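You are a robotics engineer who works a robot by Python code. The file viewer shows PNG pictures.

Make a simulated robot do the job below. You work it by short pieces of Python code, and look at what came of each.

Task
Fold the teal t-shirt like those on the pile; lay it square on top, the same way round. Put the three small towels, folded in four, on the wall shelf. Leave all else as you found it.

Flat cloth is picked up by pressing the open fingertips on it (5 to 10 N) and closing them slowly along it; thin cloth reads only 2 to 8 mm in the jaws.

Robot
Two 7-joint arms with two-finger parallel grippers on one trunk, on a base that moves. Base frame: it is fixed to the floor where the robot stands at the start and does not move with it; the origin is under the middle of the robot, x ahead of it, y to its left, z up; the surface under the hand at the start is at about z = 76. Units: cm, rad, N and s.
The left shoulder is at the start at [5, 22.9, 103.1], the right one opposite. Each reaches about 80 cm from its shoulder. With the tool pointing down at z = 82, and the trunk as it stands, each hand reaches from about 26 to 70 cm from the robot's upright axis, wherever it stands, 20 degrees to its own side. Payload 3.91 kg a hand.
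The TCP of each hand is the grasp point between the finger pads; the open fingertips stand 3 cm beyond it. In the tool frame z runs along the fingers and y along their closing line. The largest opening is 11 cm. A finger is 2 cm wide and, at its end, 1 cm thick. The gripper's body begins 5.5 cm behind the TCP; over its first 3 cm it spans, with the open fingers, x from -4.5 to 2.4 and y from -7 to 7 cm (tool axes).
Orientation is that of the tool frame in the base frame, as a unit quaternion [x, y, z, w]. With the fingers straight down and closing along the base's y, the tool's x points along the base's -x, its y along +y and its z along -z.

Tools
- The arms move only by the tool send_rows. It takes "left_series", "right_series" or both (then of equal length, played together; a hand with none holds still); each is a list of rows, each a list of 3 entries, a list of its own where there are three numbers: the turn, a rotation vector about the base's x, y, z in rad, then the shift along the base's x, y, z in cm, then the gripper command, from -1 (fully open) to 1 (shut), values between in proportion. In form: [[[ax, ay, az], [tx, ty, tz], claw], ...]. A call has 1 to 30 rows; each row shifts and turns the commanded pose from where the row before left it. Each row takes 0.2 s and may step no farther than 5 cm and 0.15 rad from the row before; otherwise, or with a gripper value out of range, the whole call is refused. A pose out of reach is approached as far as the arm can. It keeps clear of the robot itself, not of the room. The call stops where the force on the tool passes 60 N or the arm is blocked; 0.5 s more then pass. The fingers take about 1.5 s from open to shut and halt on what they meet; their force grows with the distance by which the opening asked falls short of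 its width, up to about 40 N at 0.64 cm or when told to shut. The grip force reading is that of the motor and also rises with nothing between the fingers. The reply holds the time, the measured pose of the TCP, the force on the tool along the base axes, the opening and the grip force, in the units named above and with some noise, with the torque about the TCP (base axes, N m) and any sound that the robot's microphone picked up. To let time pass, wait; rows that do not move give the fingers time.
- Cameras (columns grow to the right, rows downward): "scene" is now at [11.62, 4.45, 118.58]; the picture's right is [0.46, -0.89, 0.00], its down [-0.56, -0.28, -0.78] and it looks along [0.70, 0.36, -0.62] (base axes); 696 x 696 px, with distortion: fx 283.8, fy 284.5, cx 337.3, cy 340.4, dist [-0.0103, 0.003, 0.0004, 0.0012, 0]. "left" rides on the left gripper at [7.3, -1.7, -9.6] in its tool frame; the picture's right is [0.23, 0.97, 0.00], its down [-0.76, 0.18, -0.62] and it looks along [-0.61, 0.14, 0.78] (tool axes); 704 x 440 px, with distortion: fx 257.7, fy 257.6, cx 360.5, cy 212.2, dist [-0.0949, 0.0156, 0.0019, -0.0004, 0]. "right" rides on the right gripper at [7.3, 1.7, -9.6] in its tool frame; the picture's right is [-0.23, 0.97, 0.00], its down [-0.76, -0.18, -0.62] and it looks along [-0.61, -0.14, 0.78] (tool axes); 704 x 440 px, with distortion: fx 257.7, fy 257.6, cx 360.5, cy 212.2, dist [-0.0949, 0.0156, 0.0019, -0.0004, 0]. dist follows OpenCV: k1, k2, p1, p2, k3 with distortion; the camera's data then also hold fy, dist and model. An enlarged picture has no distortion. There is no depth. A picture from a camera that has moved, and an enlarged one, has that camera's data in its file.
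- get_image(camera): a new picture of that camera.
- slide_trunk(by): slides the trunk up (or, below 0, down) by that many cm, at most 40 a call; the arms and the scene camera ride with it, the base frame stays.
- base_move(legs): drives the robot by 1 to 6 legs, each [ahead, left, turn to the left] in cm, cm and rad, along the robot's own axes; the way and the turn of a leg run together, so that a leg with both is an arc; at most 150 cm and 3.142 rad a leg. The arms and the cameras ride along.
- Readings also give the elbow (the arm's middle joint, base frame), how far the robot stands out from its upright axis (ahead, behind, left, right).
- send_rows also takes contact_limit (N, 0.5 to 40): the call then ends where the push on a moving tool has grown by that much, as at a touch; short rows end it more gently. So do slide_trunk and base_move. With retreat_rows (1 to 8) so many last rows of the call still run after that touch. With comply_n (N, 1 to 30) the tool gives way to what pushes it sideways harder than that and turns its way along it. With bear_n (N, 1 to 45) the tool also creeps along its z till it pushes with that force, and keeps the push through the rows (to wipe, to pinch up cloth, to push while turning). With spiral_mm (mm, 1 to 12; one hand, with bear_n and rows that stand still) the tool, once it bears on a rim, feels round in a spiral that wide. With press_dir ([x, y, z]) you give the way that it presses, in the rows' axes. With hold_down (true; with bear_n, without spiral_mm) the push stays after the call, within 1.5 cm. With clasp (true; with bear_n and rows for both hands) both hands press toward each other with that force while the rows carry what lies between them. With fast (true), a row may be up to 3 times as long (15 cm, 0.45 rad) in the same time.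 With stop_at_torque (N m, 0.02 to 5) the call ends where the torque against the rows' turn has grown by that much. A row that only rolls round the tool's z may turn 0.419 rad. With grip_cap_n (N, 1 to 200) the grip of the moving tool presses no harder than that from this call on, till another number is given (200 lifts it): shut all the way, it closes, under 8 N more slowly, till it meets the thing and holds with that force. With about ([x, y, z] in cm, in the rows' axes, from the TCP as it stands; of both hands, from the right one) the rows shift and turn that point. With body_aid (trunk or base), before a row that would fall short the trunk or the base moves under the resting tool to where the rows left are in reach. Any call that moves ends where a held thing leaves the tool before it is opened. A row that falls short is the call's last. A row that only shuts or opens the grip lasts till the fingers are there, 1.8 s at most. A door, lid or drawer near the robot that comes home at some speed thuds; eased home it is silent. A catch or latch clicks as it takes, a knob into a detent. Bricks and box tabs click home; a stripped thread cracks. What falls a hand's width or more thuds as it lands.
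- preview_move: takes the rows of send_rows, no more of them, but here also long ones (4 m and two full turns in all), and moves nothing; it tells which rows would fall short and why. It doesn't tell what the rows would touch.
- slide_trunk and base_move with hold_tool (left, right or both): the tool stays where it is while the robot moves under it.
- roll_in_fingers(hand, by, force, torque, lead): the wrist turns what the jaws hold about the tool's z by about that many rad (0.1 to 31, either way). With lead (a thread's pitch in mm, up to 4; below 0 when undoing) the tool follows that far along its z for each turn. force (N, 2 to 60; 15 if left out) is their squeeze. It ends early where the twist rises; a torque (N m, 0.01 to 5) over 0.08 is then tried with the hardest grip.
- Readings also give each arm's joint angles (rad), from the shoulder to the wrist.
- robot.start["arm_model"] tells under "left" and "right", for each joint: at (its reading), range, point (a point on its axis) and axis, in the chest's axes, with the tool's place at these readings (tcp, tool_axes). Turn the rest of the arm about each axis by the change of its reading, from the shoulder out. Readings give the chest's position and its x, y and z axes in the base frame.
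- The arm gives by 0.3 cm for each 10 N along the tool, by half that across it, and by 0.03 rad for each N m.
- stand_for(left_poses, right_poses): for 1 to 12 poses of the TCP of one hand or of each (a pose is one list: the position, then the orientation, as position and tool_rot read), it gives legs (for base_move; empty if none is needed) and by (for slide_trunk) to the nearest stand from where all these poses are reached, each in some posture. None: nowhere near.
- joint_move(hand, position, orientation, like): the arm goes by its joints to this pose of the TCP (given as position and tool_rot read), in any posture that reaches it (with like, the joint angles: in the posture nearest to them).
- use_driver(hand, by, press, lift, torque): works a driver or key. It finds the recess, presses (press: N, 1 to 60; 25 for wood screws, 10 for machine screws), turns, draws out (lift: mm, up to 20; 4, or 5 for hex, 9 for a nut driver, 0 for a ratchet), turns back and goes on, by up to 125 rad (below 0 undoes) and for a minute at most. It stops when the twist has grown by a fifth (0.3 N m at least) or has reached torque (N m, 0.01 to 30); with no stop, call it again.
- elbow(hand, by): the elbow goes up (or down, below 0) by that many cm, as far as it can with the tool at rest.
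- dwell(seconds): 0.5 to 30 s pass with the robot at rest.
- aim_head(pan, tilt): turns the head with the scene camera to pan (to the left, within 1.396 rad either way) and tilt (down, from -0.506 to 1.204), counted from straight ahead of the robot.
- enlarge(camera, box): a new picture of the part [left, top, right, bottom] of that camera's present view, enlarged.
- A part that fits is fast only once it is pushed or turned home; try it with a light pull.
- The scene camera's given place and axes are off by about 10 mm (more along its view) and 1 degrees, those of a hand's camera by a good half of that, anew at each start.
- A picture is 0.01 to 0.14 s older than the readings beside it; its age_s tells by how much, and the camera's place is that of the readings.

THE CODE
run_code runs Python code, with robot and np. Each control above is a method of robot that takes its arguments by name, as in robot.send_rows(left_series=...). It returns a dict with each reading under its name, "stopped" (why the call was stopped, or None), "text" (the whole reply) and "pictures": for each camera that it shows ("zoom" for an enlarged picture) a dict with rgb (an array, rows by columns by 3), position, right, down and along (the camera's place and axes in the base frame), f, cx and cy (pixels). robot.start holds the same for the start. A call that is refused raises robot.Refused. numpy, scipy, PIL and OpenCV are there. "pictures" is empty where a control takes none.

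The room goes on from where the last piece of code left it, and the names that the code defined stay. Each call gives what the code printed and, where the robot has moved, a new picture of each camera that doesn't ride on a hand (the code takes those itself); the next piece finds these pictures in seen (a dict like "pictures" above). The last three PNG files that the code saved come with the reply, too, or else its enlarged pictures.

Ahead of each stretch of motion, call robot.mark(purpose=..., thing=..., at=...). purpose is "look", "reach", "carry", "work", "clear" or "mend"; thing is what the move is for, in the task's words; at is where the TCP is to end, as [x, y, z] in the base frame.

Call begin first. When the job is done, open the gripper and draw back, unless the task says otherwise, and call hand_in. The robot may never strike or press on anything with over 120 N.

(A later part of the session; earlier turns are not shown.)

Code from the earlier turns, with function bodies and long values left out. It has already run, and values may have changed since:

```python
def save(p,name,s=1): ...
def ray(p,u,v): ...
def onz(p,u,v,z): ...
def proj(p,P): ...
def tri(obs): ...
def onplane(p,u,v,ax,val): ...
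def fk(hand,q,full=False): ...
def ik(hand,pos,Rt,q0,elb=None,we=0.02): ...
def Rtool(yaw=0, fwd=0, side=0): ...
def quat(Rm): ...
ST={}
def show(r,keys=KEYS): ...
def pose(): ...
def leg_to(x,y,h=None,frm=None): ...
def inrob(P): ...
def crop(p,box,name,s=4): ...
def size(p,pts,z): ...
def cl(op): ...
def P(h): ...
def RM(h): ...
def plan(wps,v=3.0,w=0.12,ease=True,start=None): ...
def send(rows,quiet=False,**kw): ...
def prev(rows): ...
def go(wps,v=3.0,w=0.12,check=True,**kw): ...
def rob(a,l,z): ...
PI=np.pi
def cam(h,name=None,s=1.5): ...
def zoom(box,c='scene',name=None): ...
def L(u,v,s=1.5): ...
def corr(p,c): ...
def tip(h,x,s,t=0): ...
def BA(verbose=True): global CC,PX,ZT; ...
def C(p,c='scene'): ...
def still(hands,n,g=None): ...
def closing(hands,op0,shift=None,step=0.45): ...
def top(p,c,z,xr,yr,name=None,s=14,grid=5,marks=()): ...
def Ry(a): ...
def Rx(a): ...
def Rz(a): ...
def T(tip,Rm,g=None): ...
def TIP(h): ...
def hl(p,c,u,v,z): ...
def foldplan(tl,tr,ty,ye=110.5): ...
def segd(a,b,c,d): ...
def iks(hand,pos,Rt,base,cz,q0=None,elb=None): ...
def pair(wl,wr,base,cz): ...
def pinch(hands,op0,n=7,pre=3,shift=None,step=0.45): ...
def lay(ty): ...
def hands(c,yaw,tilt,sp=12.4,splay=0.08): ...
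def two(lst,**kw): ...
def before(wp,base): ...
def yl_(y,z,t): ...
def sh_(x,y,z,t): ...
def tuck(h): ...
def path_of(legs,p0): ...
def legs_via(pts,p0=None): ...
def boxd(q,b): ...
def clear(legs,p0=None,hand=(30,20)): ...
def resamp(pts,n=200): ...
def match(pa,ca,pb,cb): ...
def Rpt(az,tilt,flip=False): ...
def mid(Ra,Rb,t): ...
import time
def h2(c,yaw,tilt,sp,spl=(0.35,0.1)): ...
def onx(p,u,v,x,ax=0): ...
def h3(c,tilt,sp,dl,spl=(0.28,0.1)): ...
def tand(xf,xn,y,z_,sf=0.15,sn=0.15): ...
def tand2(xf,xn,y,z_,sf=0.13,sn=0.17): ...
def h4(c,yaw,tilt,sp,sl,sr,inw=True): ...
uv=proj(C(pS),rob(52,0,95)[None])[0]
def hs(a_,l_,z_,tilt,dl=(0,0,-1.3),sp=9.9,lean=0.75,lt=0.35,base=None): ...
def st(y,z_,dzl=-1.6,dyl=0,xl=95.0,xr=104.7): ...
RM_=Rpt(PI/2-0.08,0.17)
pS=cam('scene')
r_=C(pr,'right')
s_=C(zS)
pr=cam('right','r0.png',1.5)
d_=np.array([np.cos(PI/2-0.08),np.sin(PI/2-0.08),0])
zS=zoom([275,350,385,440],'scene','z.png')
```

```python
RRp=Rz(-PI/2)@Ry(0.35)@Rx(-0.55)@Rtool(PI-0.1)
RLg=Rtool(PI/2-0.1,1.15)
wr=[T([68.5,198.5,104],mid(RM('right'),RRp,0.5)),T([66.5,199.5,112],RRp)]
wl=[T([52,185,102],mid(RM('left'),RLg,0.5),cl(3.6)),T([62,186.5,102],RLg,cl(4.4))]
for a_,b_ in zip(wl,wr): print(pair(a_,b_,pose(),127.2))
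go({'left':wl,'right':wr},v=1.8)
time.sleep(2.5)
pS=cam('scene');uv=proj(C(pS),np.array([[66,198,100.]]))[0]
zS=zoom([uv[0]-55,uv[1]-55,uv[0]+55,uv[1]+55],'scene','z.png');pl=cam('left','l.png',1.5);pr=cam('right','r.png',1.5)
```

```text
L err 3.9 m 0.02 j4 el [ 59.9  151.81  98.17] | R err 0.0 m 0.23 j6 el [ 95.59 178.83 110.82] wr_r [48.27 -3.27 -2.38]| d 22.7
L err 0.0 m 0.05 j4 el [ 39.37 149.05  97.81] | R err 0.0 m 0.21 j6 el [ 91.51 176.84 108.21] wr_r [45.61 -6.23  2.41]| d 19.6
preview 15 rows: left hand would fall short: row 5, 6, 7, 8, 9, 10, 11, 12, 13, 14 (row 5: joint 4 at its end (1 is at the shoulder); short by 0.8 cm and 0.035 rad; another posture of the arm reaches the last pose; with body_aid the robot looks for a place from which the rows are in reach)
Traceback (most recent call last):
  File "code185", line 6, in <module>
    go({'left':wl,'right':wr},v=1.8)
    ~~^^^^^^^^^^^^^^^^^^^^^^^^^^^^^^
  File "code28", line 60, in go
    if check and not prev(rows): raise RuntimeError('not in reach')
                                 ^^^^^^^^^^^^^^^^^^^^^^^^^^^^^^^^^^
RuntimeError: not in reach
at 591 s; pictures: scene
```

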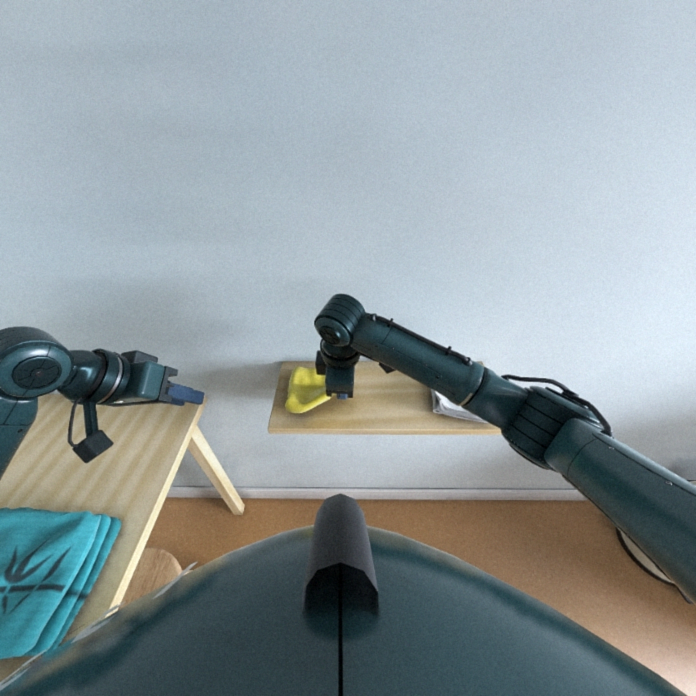

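```python
RLg=Rtool(PI/2-0.15,1.15)
wr=[T([69.5,200,104],mid(RM('right'),RRp,0.5)),T([68.5,202.5,112],RRp)]
wl=[T([55,190.5,101.5],mid(RM('left'),RLg,0.5),cl(3.6)),T([63.5,191.5,101],RLg,cl(4.4))]
for a_,b_ in zip(wl,wr): print(pair(a_,b_,pose(),127.2))
go({'left':wl,'right':wr},v=1.8)
time.sleep(2.5)
pS=cam('scene');uv=proj(C(pS),np.array([[68,201,100.]]))[0]
zS=zoom([uv[0]-55,uv[1]-55,uv[0]+55,uv[1]+55],'scene','z.png');pl=cam('left','l.png',1.5);pr=cam('right','r.png',1.5)
```

```text
L err 0.0 m 0.09 j4 el [ 33.87 155.47 100.14] | R err 0.0 m 0.25 j6 el [ 96.06 179.2  111.47] wr_r [49.77 -4.27 -2.38]| d 19.9
L err 0.0 m 0.20 j4 el [ 41.14 152.58  97.1 ] | R err 0.0 m 0.26 j6 el [ 93.46 178.06 109.65] wr_r [48.61 -8.23  2.41]| d 19.0
preview 15 rows: every row is in reach
time_s 594.8 | stopped None | left_position [63.08, 188.76, 102.27] | left_force [-0.2, 1.1, 0.0] | left_opening 4.47 | left_elbow [40.81, 153.01, 97.01] | right_position [70.03, 201.69, 114.41] | right_force [0.2, 0.5, 0.1] | right_opening 0.45 | right_elbow [94.1, 178.31, 110.0] | {"left joints allow a turn about the tool's z of": [5.411, -0.524], "right joints allow a turn about the tool's z of": [2.094, -4.014], 'stops so far': 2}
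at 596 s; pictures: scene, z.png, l.png, r.png
```

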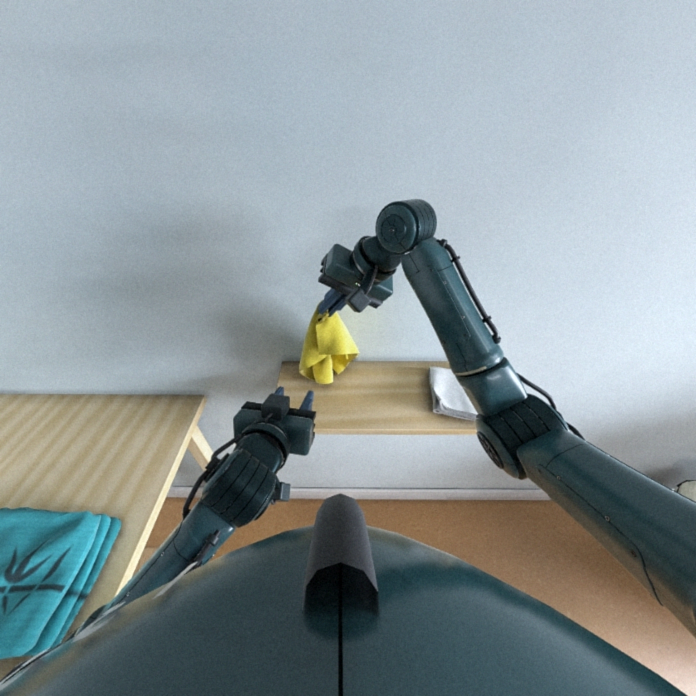

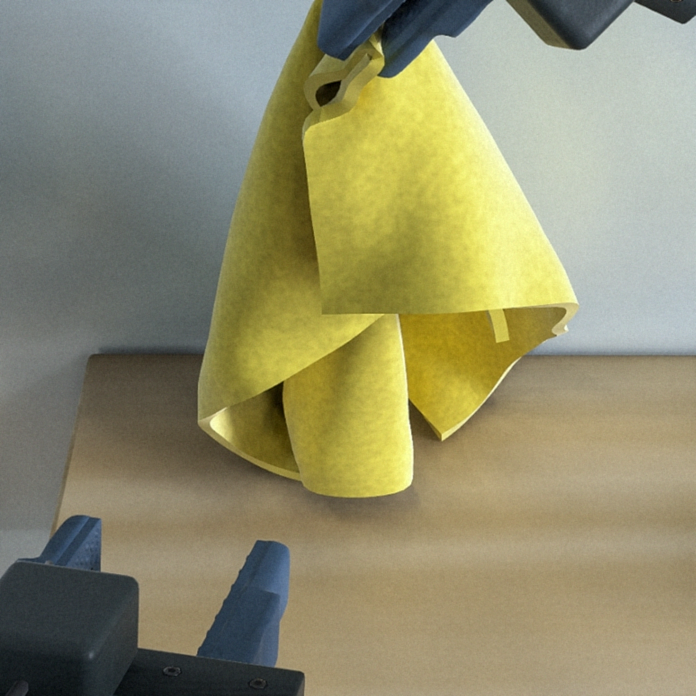

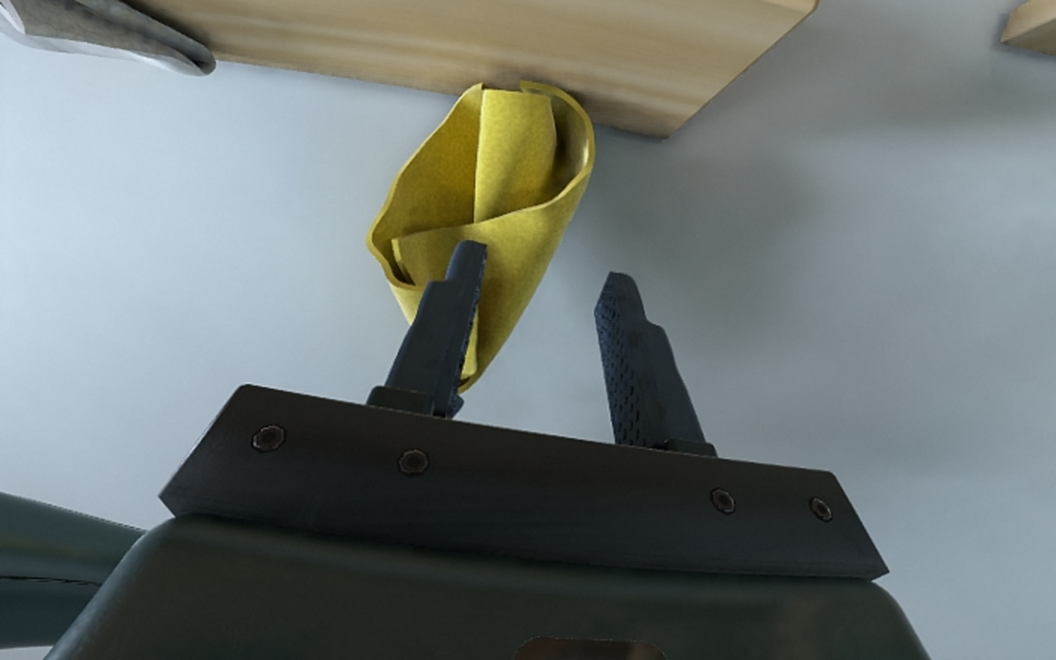

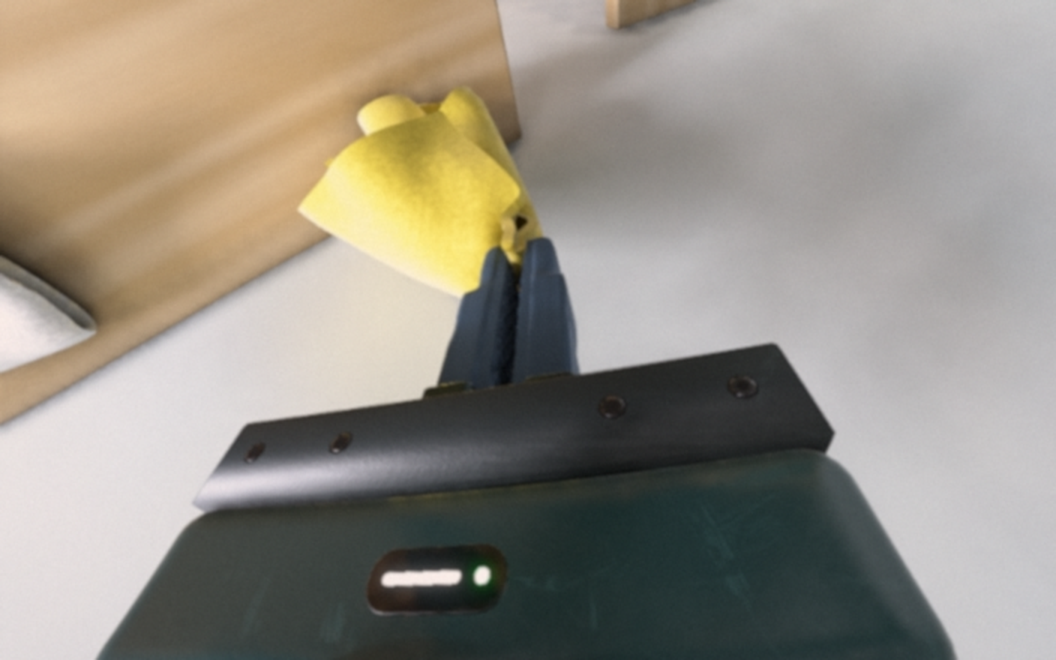

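```python
zr=zoom([190,40,390,200],'right','zr.png');zl=zoom([220,40,420,280],'left','zl.png')
s_,l_,r_=C(zS),C(pl,'left'),C(pr,'right')
for n,o in dict(K2=[(s_,502,340),(l_,*L(395,240))],rl=[(s_,577,305),(r_,*L(298,210))],rl2=[(s_,577,305),(l_,*L(390,285))],K1=[(s_,322,313),(r_,*L(440,110))],ll=[(s_,199,420),(l_,*L(590,172))],f1=[(s_,442,440),(l_,*L(480,85))],hemtop=[(s_,305,132),(r_,*L(520,193))]).items():
    X,e=tri(o);print(n,np.round(X,1),np.round(e,2))
match(s_,[(322,313),(400,313),(480,311),(540,305)],r_,[L(450,108),L(420,117),L(385,127),L(355,142),L(330,170),L(298,210)])
match(s_,[(380,316),(320,358),(260,395)],l_,[L(395,240),L(440,229),L(490,218),L(545,203),L(590,172)])
```

```text
K2 [ 72.9 199.8 101.8] [0.04 0.04]
rl [ 75.4 202.9 100.2] [0.18 0.18]
rl2 [ 74.  199.5 104.3] [1.27 1.27]
K1 [ 67.  200.3 102.6] [0.33 0.33]
ll [ 62.5 202.2  95.3] [0.02 0.02]
f1 [ 71.1 205.4  90.7] [0.02 0.02]
hemtop [ 66.6 202.  108.7] [0.4 0.4]
(322, 313) [285.  76.] [ 67.2 200.7 102. ] 0.01
(400, 313) [254.  86.] [ 69.7 200.1 102.6] 0.01
(480, 311) [224. 109.] [ 72.2 200.9 101.9] 0.0
(540, 305) [206. 131.] [ 74.3 202.2 101. ] 0.0
(380, 316) [318. 147.] [ 68.9 202.9  99.7] 0.01
(320, 358) [337. 142.] [ 66.9 201.7  98.9] 0.01
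(260, 395) [360. 136.] [ 64.9 200.9  97.9] 0.01
at 596 s; pictures: zr.png, zl.png
```

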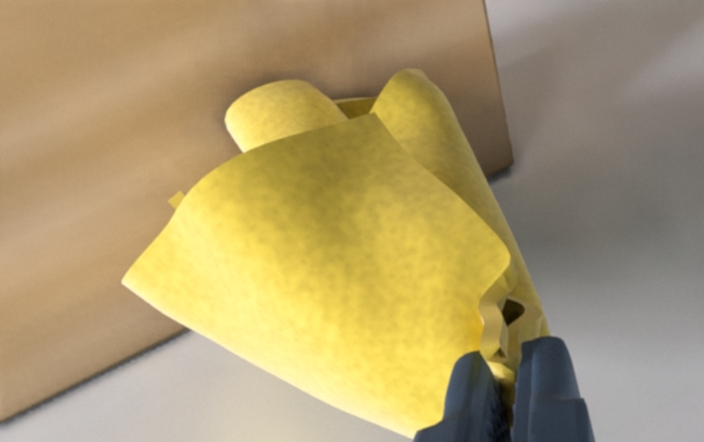

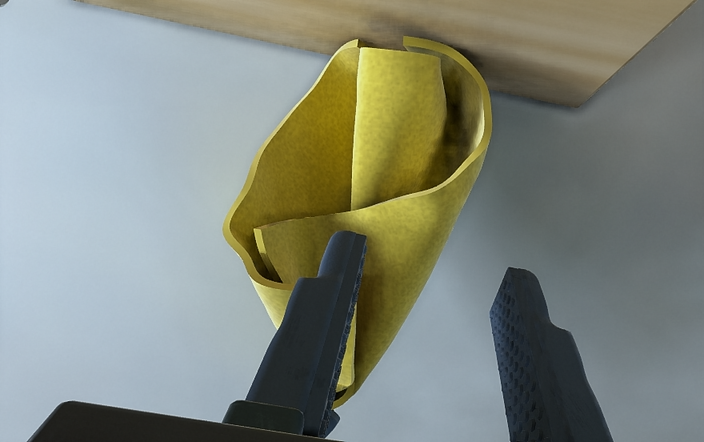

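```python
zr_,zl_=C(zr,'right'),C(zl,'left')
print('K1',tri([(s_,322,313),(zr_,374,114)]),'K2',tri([(s_,502,340),(zl_,259,230),(zr_,174,198)]),'apex',tri([(s_,577,305),(zr_,123,282)]))
match(zl_,[(226,236),(238,258),(255,280),(290,288)],s_,[(577,305),(540,305),(480,311),(400,313),(322,313)])
match(zl_,[(226,236),(238,258),(255,280),(290,288)],zr_,[(123,282),(180,205),(215,172),(245,152),(374,114)])
for az in(0.1,0.35):
    Rk=Rtool(az,1.2);print(az,pair(T([69,200.5,103.2],Rk),T(TIP('right'),RM('right')),pose(),127.2))
```

```text
K1 (array([ 66.91, 200.43, 102.48]), [0.3603173766877, 0.36031737668768415]) K2 (array([ 72.81, 200.28, 101.76]), [0.4131485487174189, 0.20326675961820034, 0.48230383570292806]) apex (array([ 75.37, 203.  , 100.15]), [0.19301524621860408, 0.19301524621859129])
(226, 236) [560. 305.] [ 74.8 200.5 102.6] 0.0
(238, 258) [523. 307.] [ 73.5 199.5 103.4] 0.0
(255, 280) [479. 311.] [ 72.1 198.6 104.1] 0.0
(290, 288) [420. 313.] [ 70.4 198.5 104.1] 0.0
(226, 236) [123. 282.] [ 75.  201.5 102.8] 0.22
(238, 258) [137. 263.] [ 74.2 200.9 103.7] 0.0
(255, 280) [176. 211.] [ 72.7 199.8 104.4] 0.01
(290, 288) [243. 154.] [ 70.6 199.3 104.3] 0.0
0.1 L err 0.0 m 0.43 j6 el [ 47.32 169.98 101.57] | R err 0.0 m 0.29 j6 el [ 94.34 178.37 110.07] wr_r [48.71 -8.23  2.41]| d 10.9
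0.35 L err 0.0 m 0.55 j2 el [ 44.53 166.18  99.65] | R err 0.0 m 0.29 j6 el [ 94.34 178.37 110.07] wr_r [48.71 -8.23  2.41]| d 11.0
at 596 s; pictures: none, as the robot has not moved
```

```python
Rk=Rtool(0.08,1.2)
wl=[T([61,195,103.5],mid(RM('left'),Rk,0.55),cl(3.4)),T([61.5,198.8,105.3],Rk,cl(3.0))]
go({'left':wl},v=1.8,quiet=True);time.sleep(1)
zS=zoom([uv[0]-45,uv[1]-45,uv[0]+35,uv[1]+35],'scene','z.png');pl=cam('left','l.png',1.5)
```

```text
preview 13 rows: every row is in reach
at 599 s; pictures: scene, z.png, l.png
```

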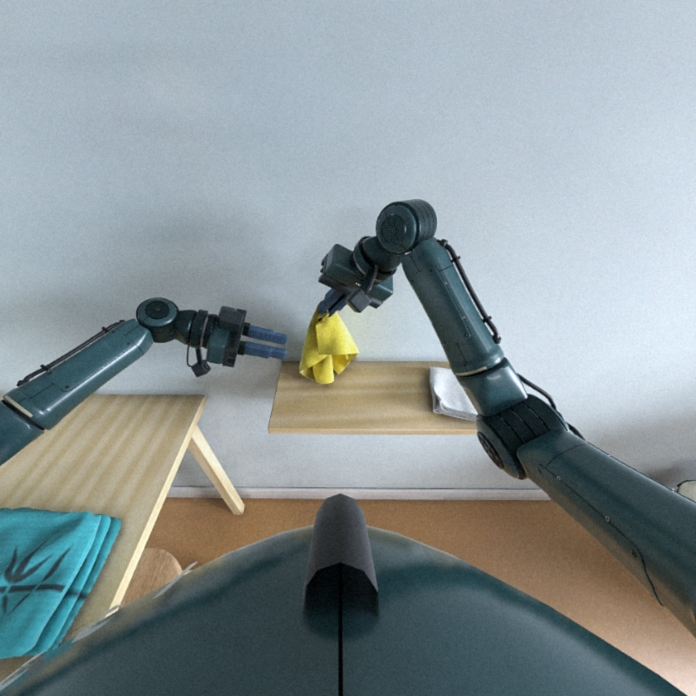

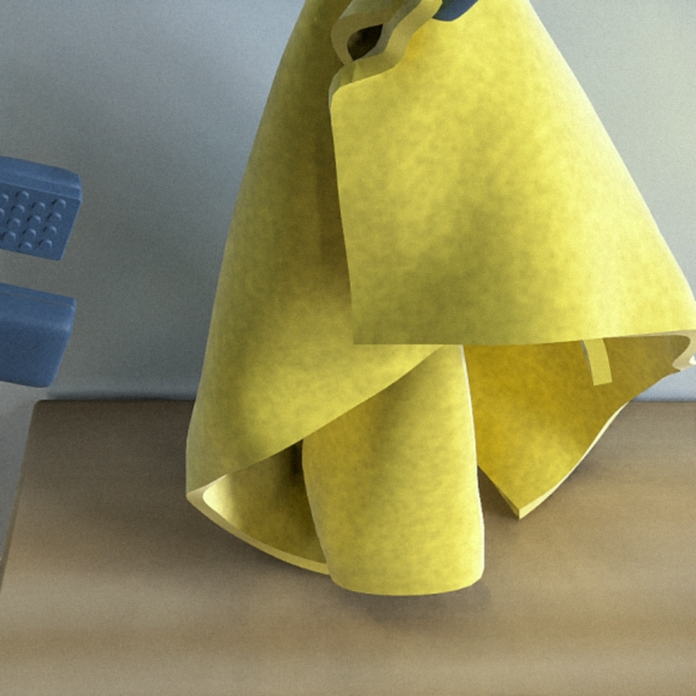

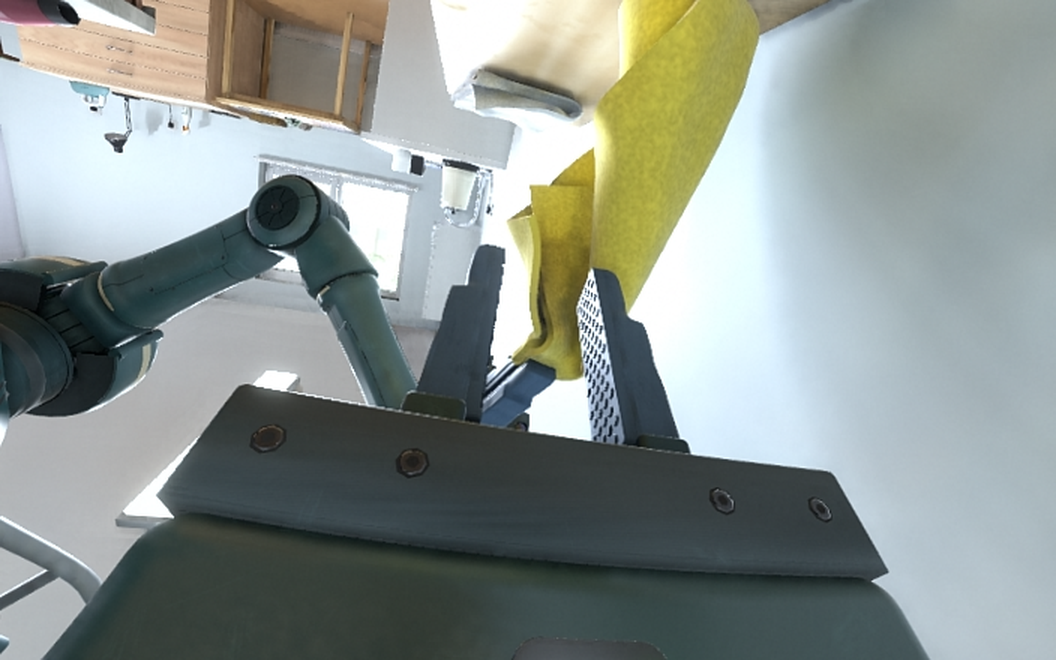

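```python
zl=zoom([300,100,420,220],'left','zl.png')
X,e=tri([(C(zS),353,344),(C(pl,'left'),*L(527,216))]);print(X,e)
print(tri([(C(zS),480,342),(C(pl,'left'),*L(509,221))]),tri([(C(zS),600,383),(C(pl,'left'),*L(531,186))]))
```

```text
[ 67.33 198.69 103.58] [0.234083781974282, 0.23408378197432456]
(array([ 70.17, 198.15, 104.18]), [0.24481315071684281, 0.24481315071686913]) (array([ 72.86, 199.27, 101.88]), [0.1957424926785815, 0.19574249267855745])
at 599 s; pictures: zl.png
```

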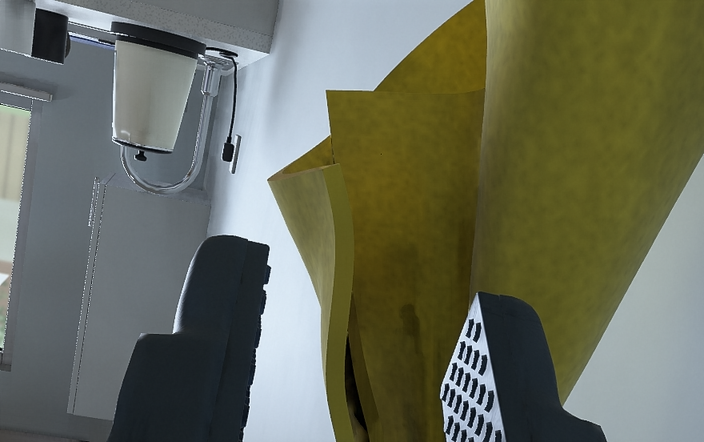

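```python
g=np.array([69.6,198.55,104.0])
rows=plan({'left':[T(g-3.5*Rk[:,2]+[0,0.3,0],Rk,cl(2.8)),T(g,Rk,cl(2.6))]},v=[1.5,1.0])
c=closing(['left'],2.6,step=0.6)
send({'left':rows['left']+c['left']})
zl=zoom([300,100,440,240],'left','zl.png');zS=zoom([uv[0]-45,uv[1]-45,uv[0]+35,uv[1]+35],'scene','z.png')
```

```text
time_s 603.5 | stopped None | left_position [66.79, 198.39, 105.09] | left_force [-0.5, 1.2, 0.3] | left_opening 0.27 | left_elbow [31.6, 172.61, 110.41] | right_position [70.07, 201.68, 114.39] | right_force [0.0, 0.2, -0.1] | right_opening 0.45 | right_elbow [94.22, 178.3, 110.0] | {'left_mean force': [-0.43, 1.2, 0.13], 'right_mean force': [0.0, 0.31, 0.01], "left joints allow a turn about the tool's z of": [1.92, -4.538], 'stops so far': 2}
at 604 s; pictures: scene, zl.png, z.png
```

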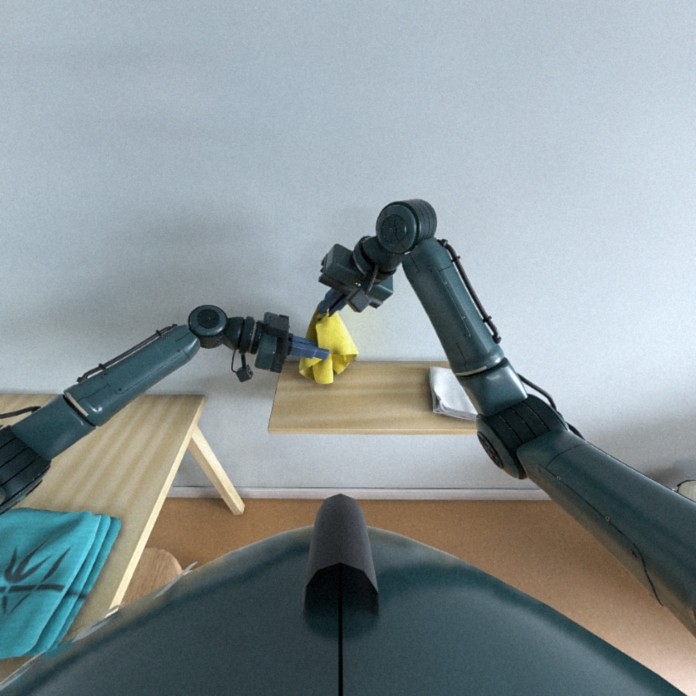

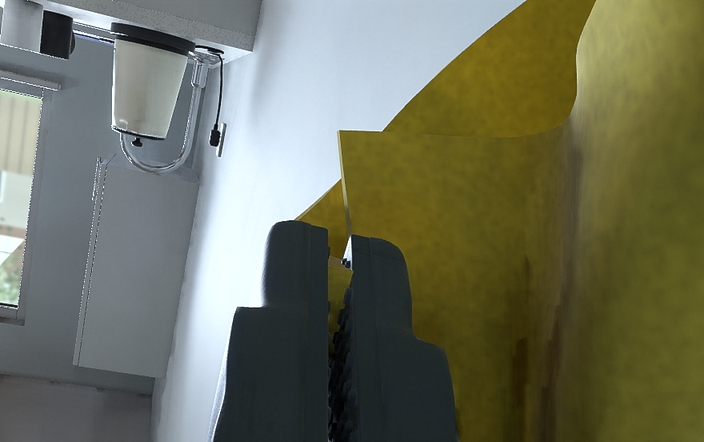

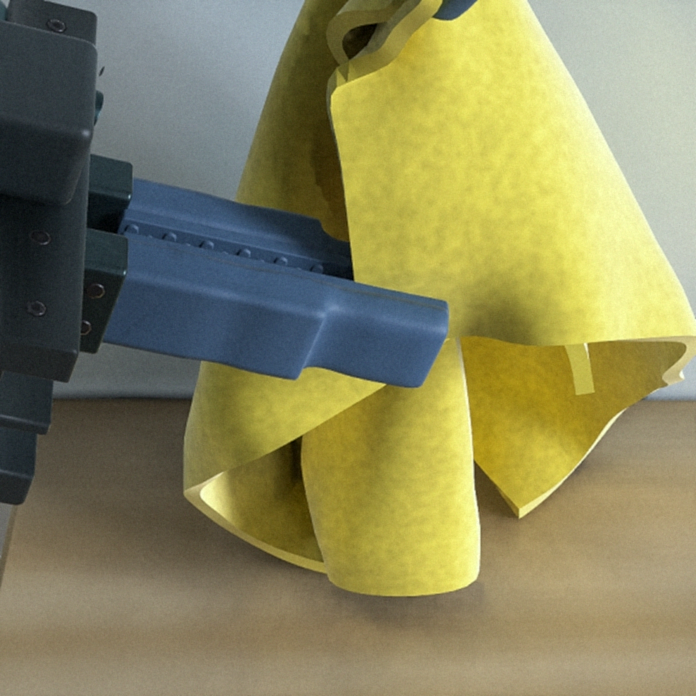

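```python
RLp=Rpt(PI/2-0.15,1.0,True);RG=Rtool(PI/2+0.3,1.25)
tl,tr=TIP('left'),TIP('right');Rl,Rr=RM('left'),RM('right')
wl=[T(tl,Rl),T(tl+[0,0,1],Rl),T([69,200,113],mid(Rl,RLp,0.45)),T([68,201,125.5],RLp)]
wr=[T(tr+[0.5,0,0.7],Rr,cl(2.4)),T([78,200,114],Rr,cl(3.0)),T([82,196,109],mid(Rr,RG,0.5)),T([76,191.5,103],RG)]
for a_,b_ in zip(wl,wr): print(pair(a_,b_,pose(),127.2))
go({'left':wl,'right':wr},v=[0.4,2.6,2.2,2.2])
time.sleep(3.5)
pS=cam('scene');uv=proj(C(pS),np.array([[68,201,105.]]))[0]
zS=zoom([uv[0]-70,uv[1]-80,uv[0]+70,uv[1]+60],'scene','z.png');pl=cam('left','l.png',1.5);pr=cam('right','r.png',1.5)
```

```text
L err 0.0 m 0.85 j5 el [ 31.82 172.41 110.51] | R err 0.0 m 0.27 j6 el [ 94.57 178.57 110.38] wr_r [48.72 -8.76  3.1 ]| d 11.2
L err 0.0 m 0.85 j5 el [ 31.64 172.58 110.92] | R err 0.0 m 0.13 j6 el [100.15 176.98 108.95] wr_r [ 46.18 -17.76   4.42]| d 16.4
L err 0.0 m 0.60 j4 el [ 31.26 175.59 116.15] | R err 0.0 m 0.25 j4 el [107.14 166.97 102.74] wr_r [ 34.04 -18.76  -4.03]| d 17.2
L err 0.0 m 0.33 j6 el [ 37.45 181.36 125.95] | R err 0.0 m 0.21 j4 el [108.57 160.56 100.64] wr_r [ 24.1  -10.42 -17.25]| d 26.8
preview 19 rows: every row is in reach
time_s 607.9 | stopped None | left_position [67.67, 198.42, 127.1] | left_force [-0.3, 1.0, -0.2] | left_opening 0.27 | left_elbow [36.1, 180.8, 130.72] | right_position [76.8, 188.76, 104.02] | right_force [0.2, 0.3, 0.2] | right_opening 3.07 | right_elbow [106.41, 157.51, 99.0] | {"left joints allow a turn about the tool's z of": [3.491, -4.363], "right joints allow a turn about the tool's z of": [1.047, -5.411], 'stops so far': 2}
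at 612 s; pictures: scene, z.png, l.png, r.png
```

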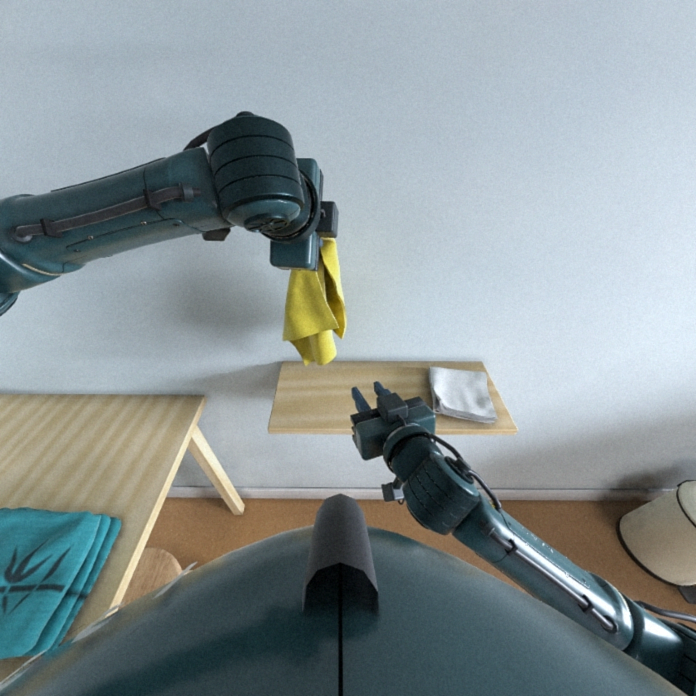

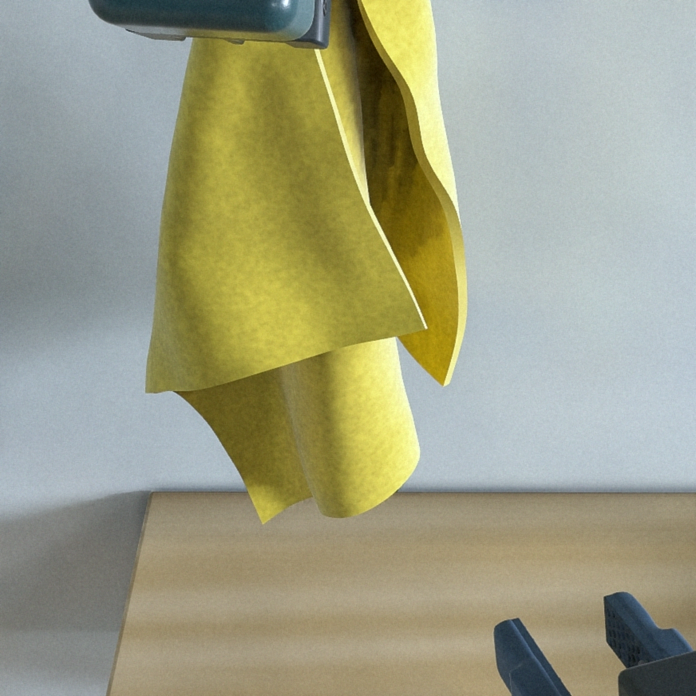

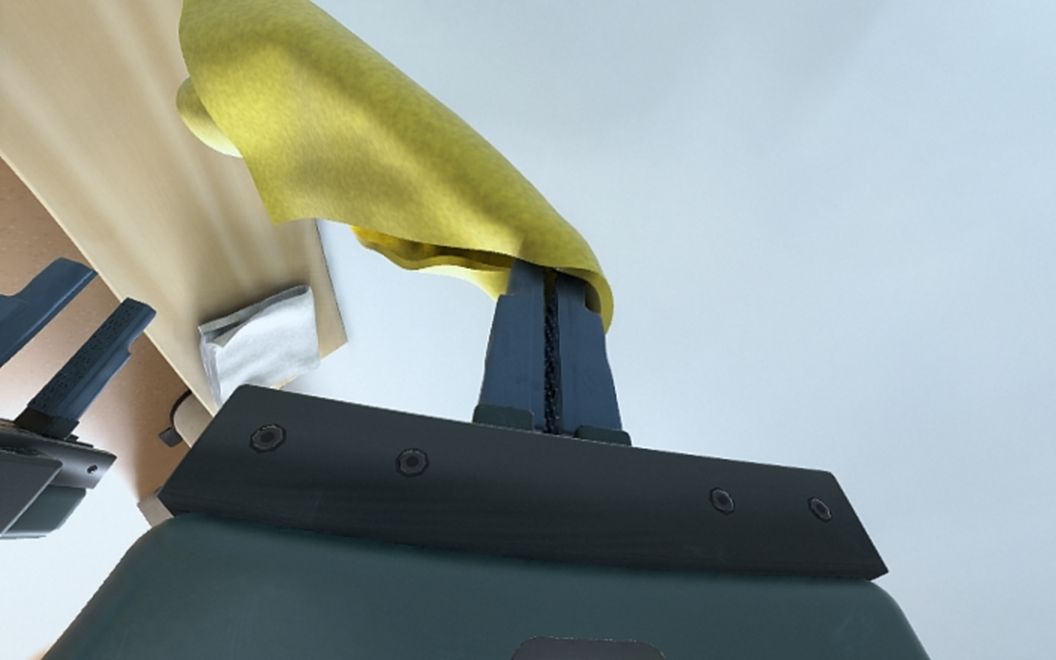

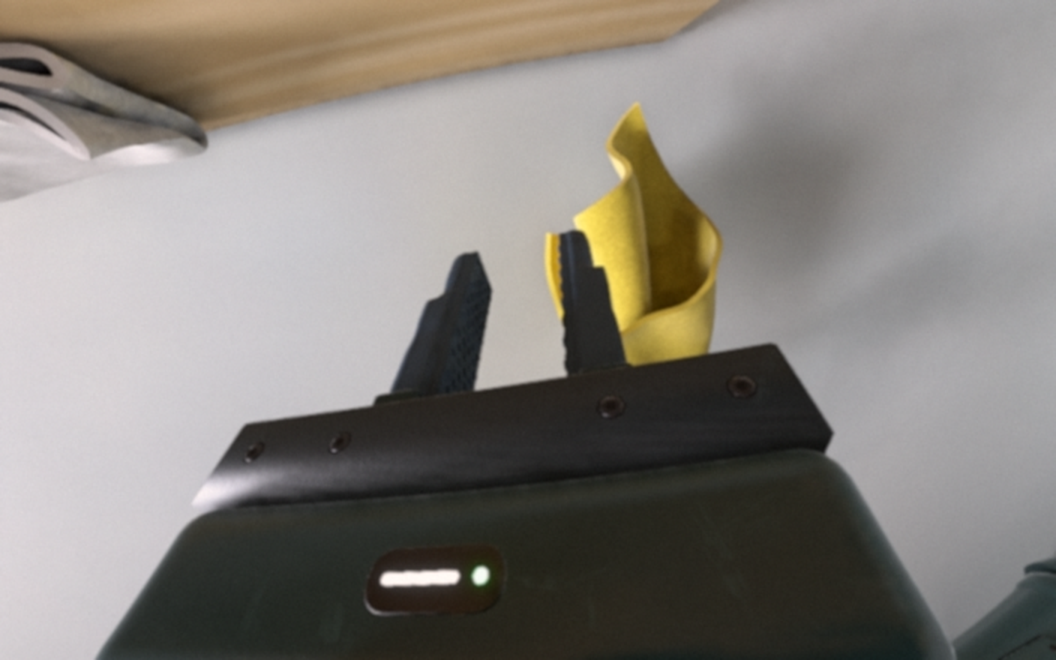

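```python
s_,l_,r_=C(zS),C(pl,'left'),C(pr,'right')
for n,o in dict(Kr=[(s_,446,385),(r_,*L(547,234)),(l_,*L(352,228))],Kr2=[(s_,446,385),(r_,*L(547,234))],Kf=[(s_,426,328),(l_,*L(274,222))],tail=[(s_,263,523),(r_,*L(637,102))],lobe=[(s_,146,392),(r_,*L(715,270))],inner=[(s_,420,455),(r_,*L(628,178))]).items():
    X,e=tri(o);print(n,np.round(X,1),np.round(e,2))
match(s_,[(446,385),(458,345),(463,290),(458,235)],r_,[L(547,234),L(548,270),L(556,305),L(565,325)])
match(s_,[(446,385),(425,365),(400,338)],r_,[L(547,234),L(560,232),L(575,218),L(600,200),L(628,178)])
print(TIP('right'),TIP('left'))
```

```text
Kr [ 73.4 203.4 105.3] [1.99 1.89 3.73]
Kr2 [ 72.  203.5 103.7] [0.23 0.23]
Kf [ 71.  197.9 111.2] [0.09 0.09]
tail [ 64.1 202.7  96.4] [0.42 0.42]
lobe [ 61.5 198.8 107.9] [0.98 0.98]
inner [ 69.2 199.7 101.8] [1.8 1.8]
(446, 385) [364. 156.] [ 72.  203.5 103.7] 0.23
(458, 345) [365. 167.] [ 72.3 204.3 105.1] 0.0
(463, 290) [367. 188.] [ 72.4 204.8 107.5] 0.0
(458, 235) [370. 201.] [ 72.2 205.9 109.5] 0.0
(446, 385) [369. 155.] [ 71.8 203.3 103.8] 0.01
(425, 365) [374. 153.] [ 70.9 204.4 103.9] 0.01
(400, 338) [379. 150.] [ 69.8 206.3 103.8] 0.01
[ 75.95 191.48 103.08] [ 68.02 200.91 125.47]
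at 612 s; pictures: none, as the robot has not moved
```

```python
RG=Rtool(2.05,1.42);Kr=np.array([72.1,203.7,104.4])
go({'right':[T(Kr-7*RG[:,2],RG,cl(3.4)),T(Kr-1.8*RG[:,2],RG,cl(3.4))]},v=[1.8,1.3],quiet=True);time.sleep(1.5)
zS=zoom([uv[0]-25,uv[1]-45,uv[0]+45,uv[1]+25],'scene','z.png');zr=zoom([280,80,450,250],'right','zr.png')
```

```text
preview 9 rows: every row is in reach
at 615 s; pictures: scene, z.png, zr.png
```

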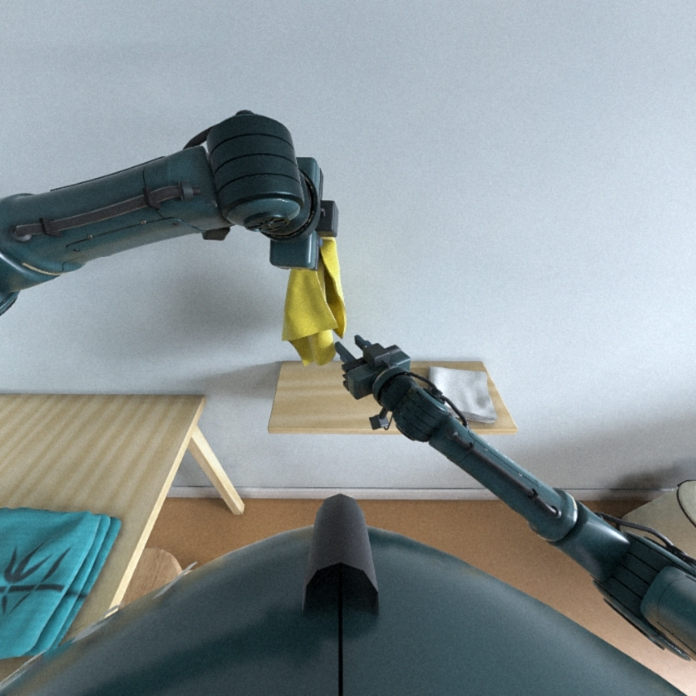

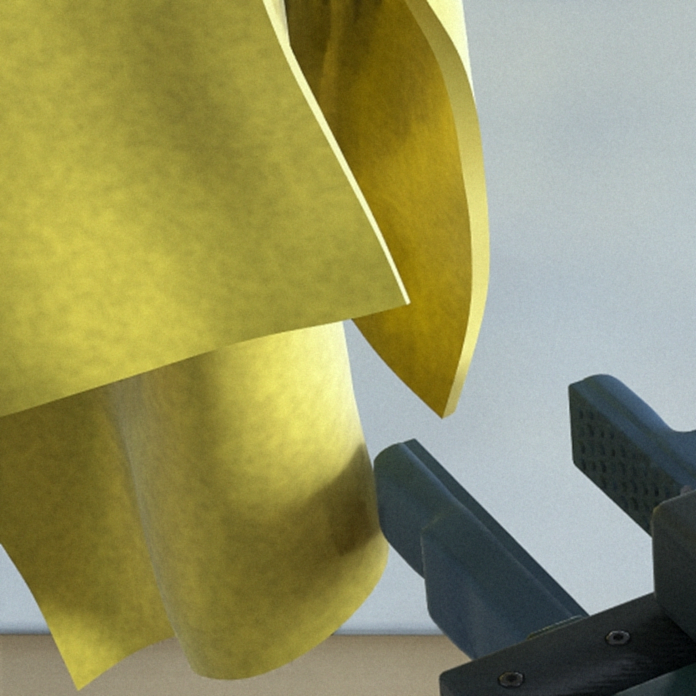

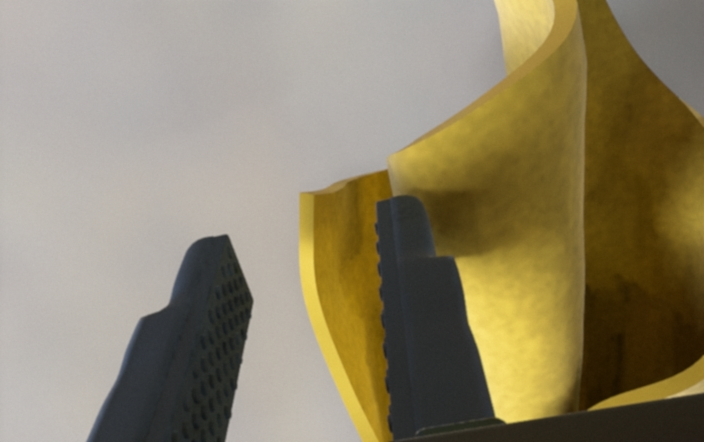

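```python
X,e=tri([(C(zS),449,416),(C(zr,'right'),307,193)]);print(X,e,np.round(RM('right').T@(X-TIP('right')),2))
X2,e=tri([(C(zS),352,320),(C(zr,'right'),385,171)]);print(X2,e,np.round(RM('right').T@(X2-TIP('right')),2))
Rr=RM('right')
g=X+2.3*Rr[:,2]-0.75*Rr[:,0]-0.35*Rr[:,1]*np.sign(Rr[:,1]@[-1,0,0]);print(g)
go({'right':[T(g,RG,cl(3.0))]},v=0.9,quiet=True);time.sleep(1)
zS=zoom([uv[0]-25,uv[1]-45,uv[0]+45,uv[1]+25],'scene','z.png');zr=zoom([280,80,450,250],'right','zr.png')
```

```text
[ 72.02 203.57 103.7 ] [0.1288919061292364, 0.12889190612927157] [0.65 0.16 1.82]
[ 69.52 205.36 104.49] [0.3777198819665445, 0.37771988196654677] [-0.55  1.55  4.4 ]
[ 71.23 205.85 104.08]
preview 6 rows: every row is in reach
at 617 s; pictures: scene, z.png, zr.png
```

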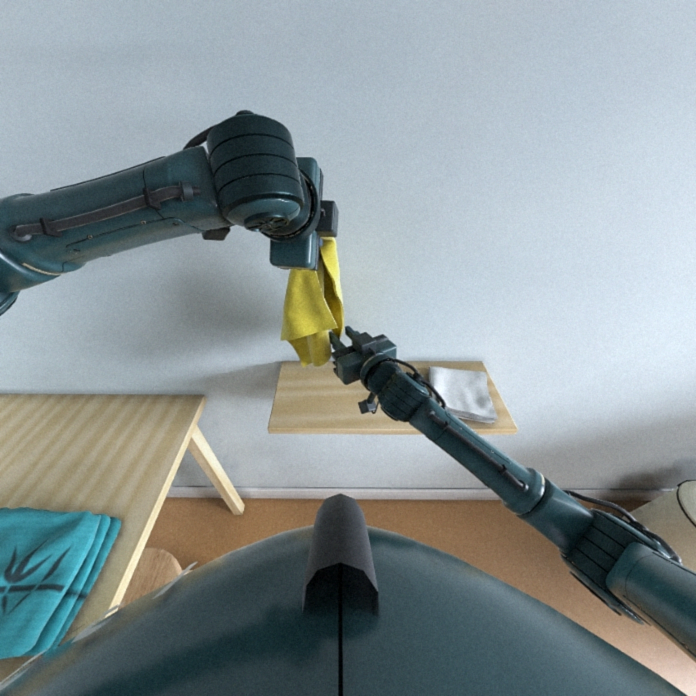

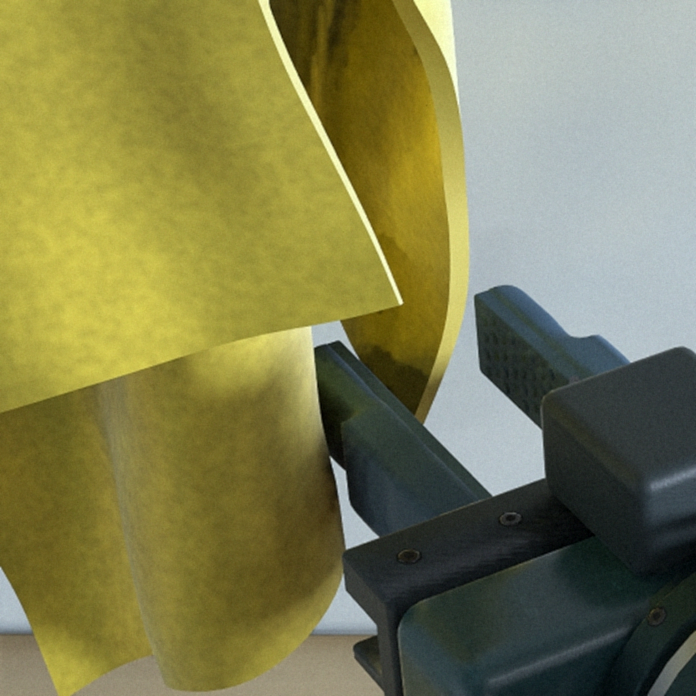

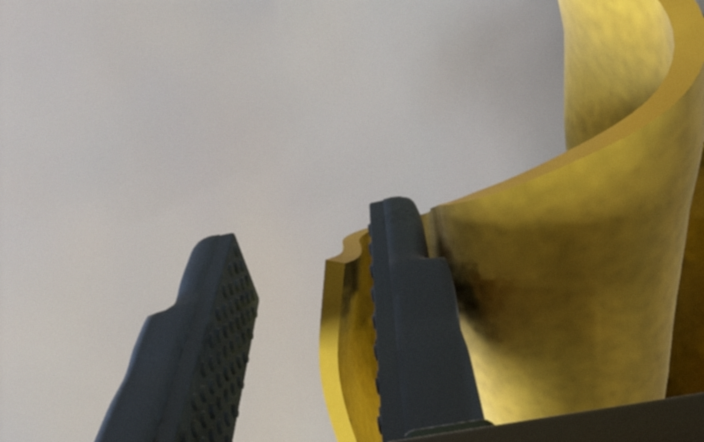

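```python
send(closing(['right'],3.0,shift={'right':[-0.15,0,0.35]},step=0.6))
zr=zoom([280,80,450,250],'right','zr.png');zS=zoom([uv[0]-25,uv[1]-45,uv[0]+45,uv[1]+25],'scene','z.png')
print(np.linalg.norm(TIP('left')-TIP('right')))
```

```text
time_s 618.9 | stopped None | left_position [67.68, 198.41, 127.07] | left_force [-0.5, 1.0, 0.0] | left_opening 0.27 | left_elbow [36.1, 180.8, 130.6] | right_position [72.42, 203.2, 104.84] | right_force [0.3, 0.4, 0.5] | right_opening 0.27 | right_elbow [103.3, 167.31, 101.4] | {'left_mean force': [-0.44, 1.08, -0.01], 'right_mean force': [0.32, 0.5, 0.38], "right joints allow a turn about the tool's z of": [1.571, -5.585], 'stops so far': 2}
21.822873052103393
at 619 s; pictures: scene, zr.png, z.png
```

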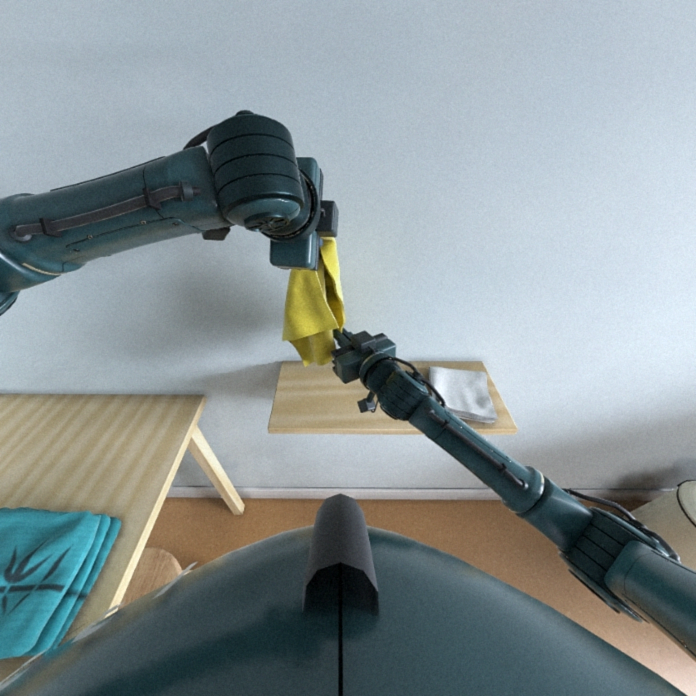

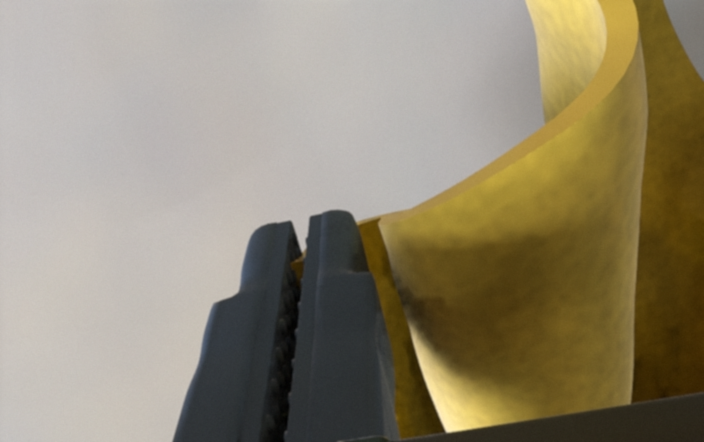

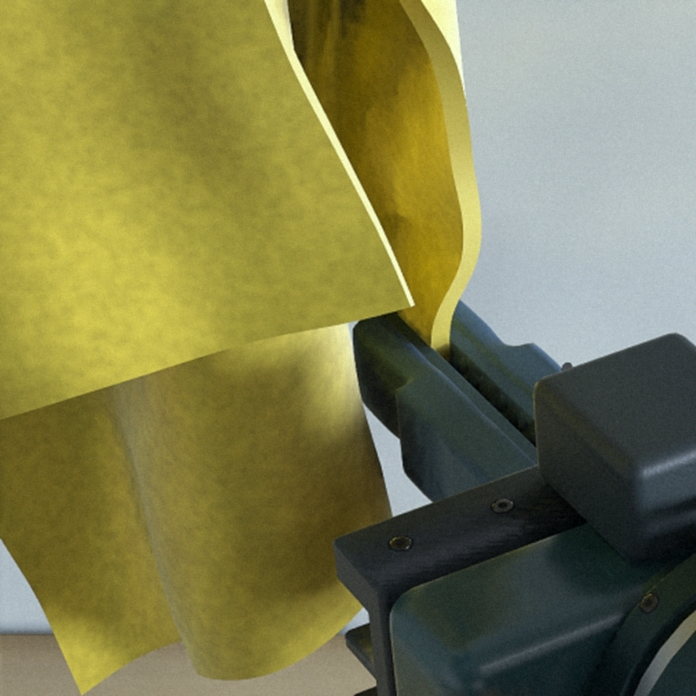

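```python
e=h2([66.9,194.5,117.5],-PI/2,1.0,21.6,(0.12,0.12))
wl=[T([60.5,198,126],mid(RM('left'),e[0][1],0.5)),e[0]];wr=[T([76,200,112.5],mid(RM('right'),e[1][1],0.5)),e[1]]
for a_,b_ in zip(wl,wr): print(pair(a_,b_,pose(),127.2))
go({'left':wl,'right':wr},v=2.0)
time.sleep(3)
pS=cam('scene');zS=zoom([230,250,420,440],'scene','z.png');pl=cam('left','l.png',1.2);pr=cam('right','r.png',1.2)
```

```text
L err 0.0 m 0.29 j4 el [ 29.05 176.28 129.95] | R err 0.0 m 0.32 j4 el [110.75 173.2  110.62] wr_r [ 34.04 -12.17  -5.82]| d 22.0
L err 0.0 m 0.05 j4 el [ 24.  171.1 126. ] | R err 0.0 m 0.18 j4 el [108.05 178.92 118.01] wr_r [28.66 -8.57  2.11]| d 22.3
preview 14 rows: every row is in reach
time_s 622.4 | stopped None | left_position [55.75, 192.04, 119.1] | left_force [-0.1, 1.2, 0.3] | left_opening 0.27 | left_elbow [24.0, 171.49, 125.02] | right_position [78.18, 191.98, 119.14] | right_force [0.0, 0.7, 0.3] | right_opening 0.27 | right_elbow [109.2, 178.78, 120.7] | {"left joints allow a turn about the tool's z of": [3.491, -4.538], "right joints allow a turn about the tool's z of": [3.491, -4.014], 'stops so far': 2}
at 625 s; pictures: scene, z.png, l.png, r.png
```

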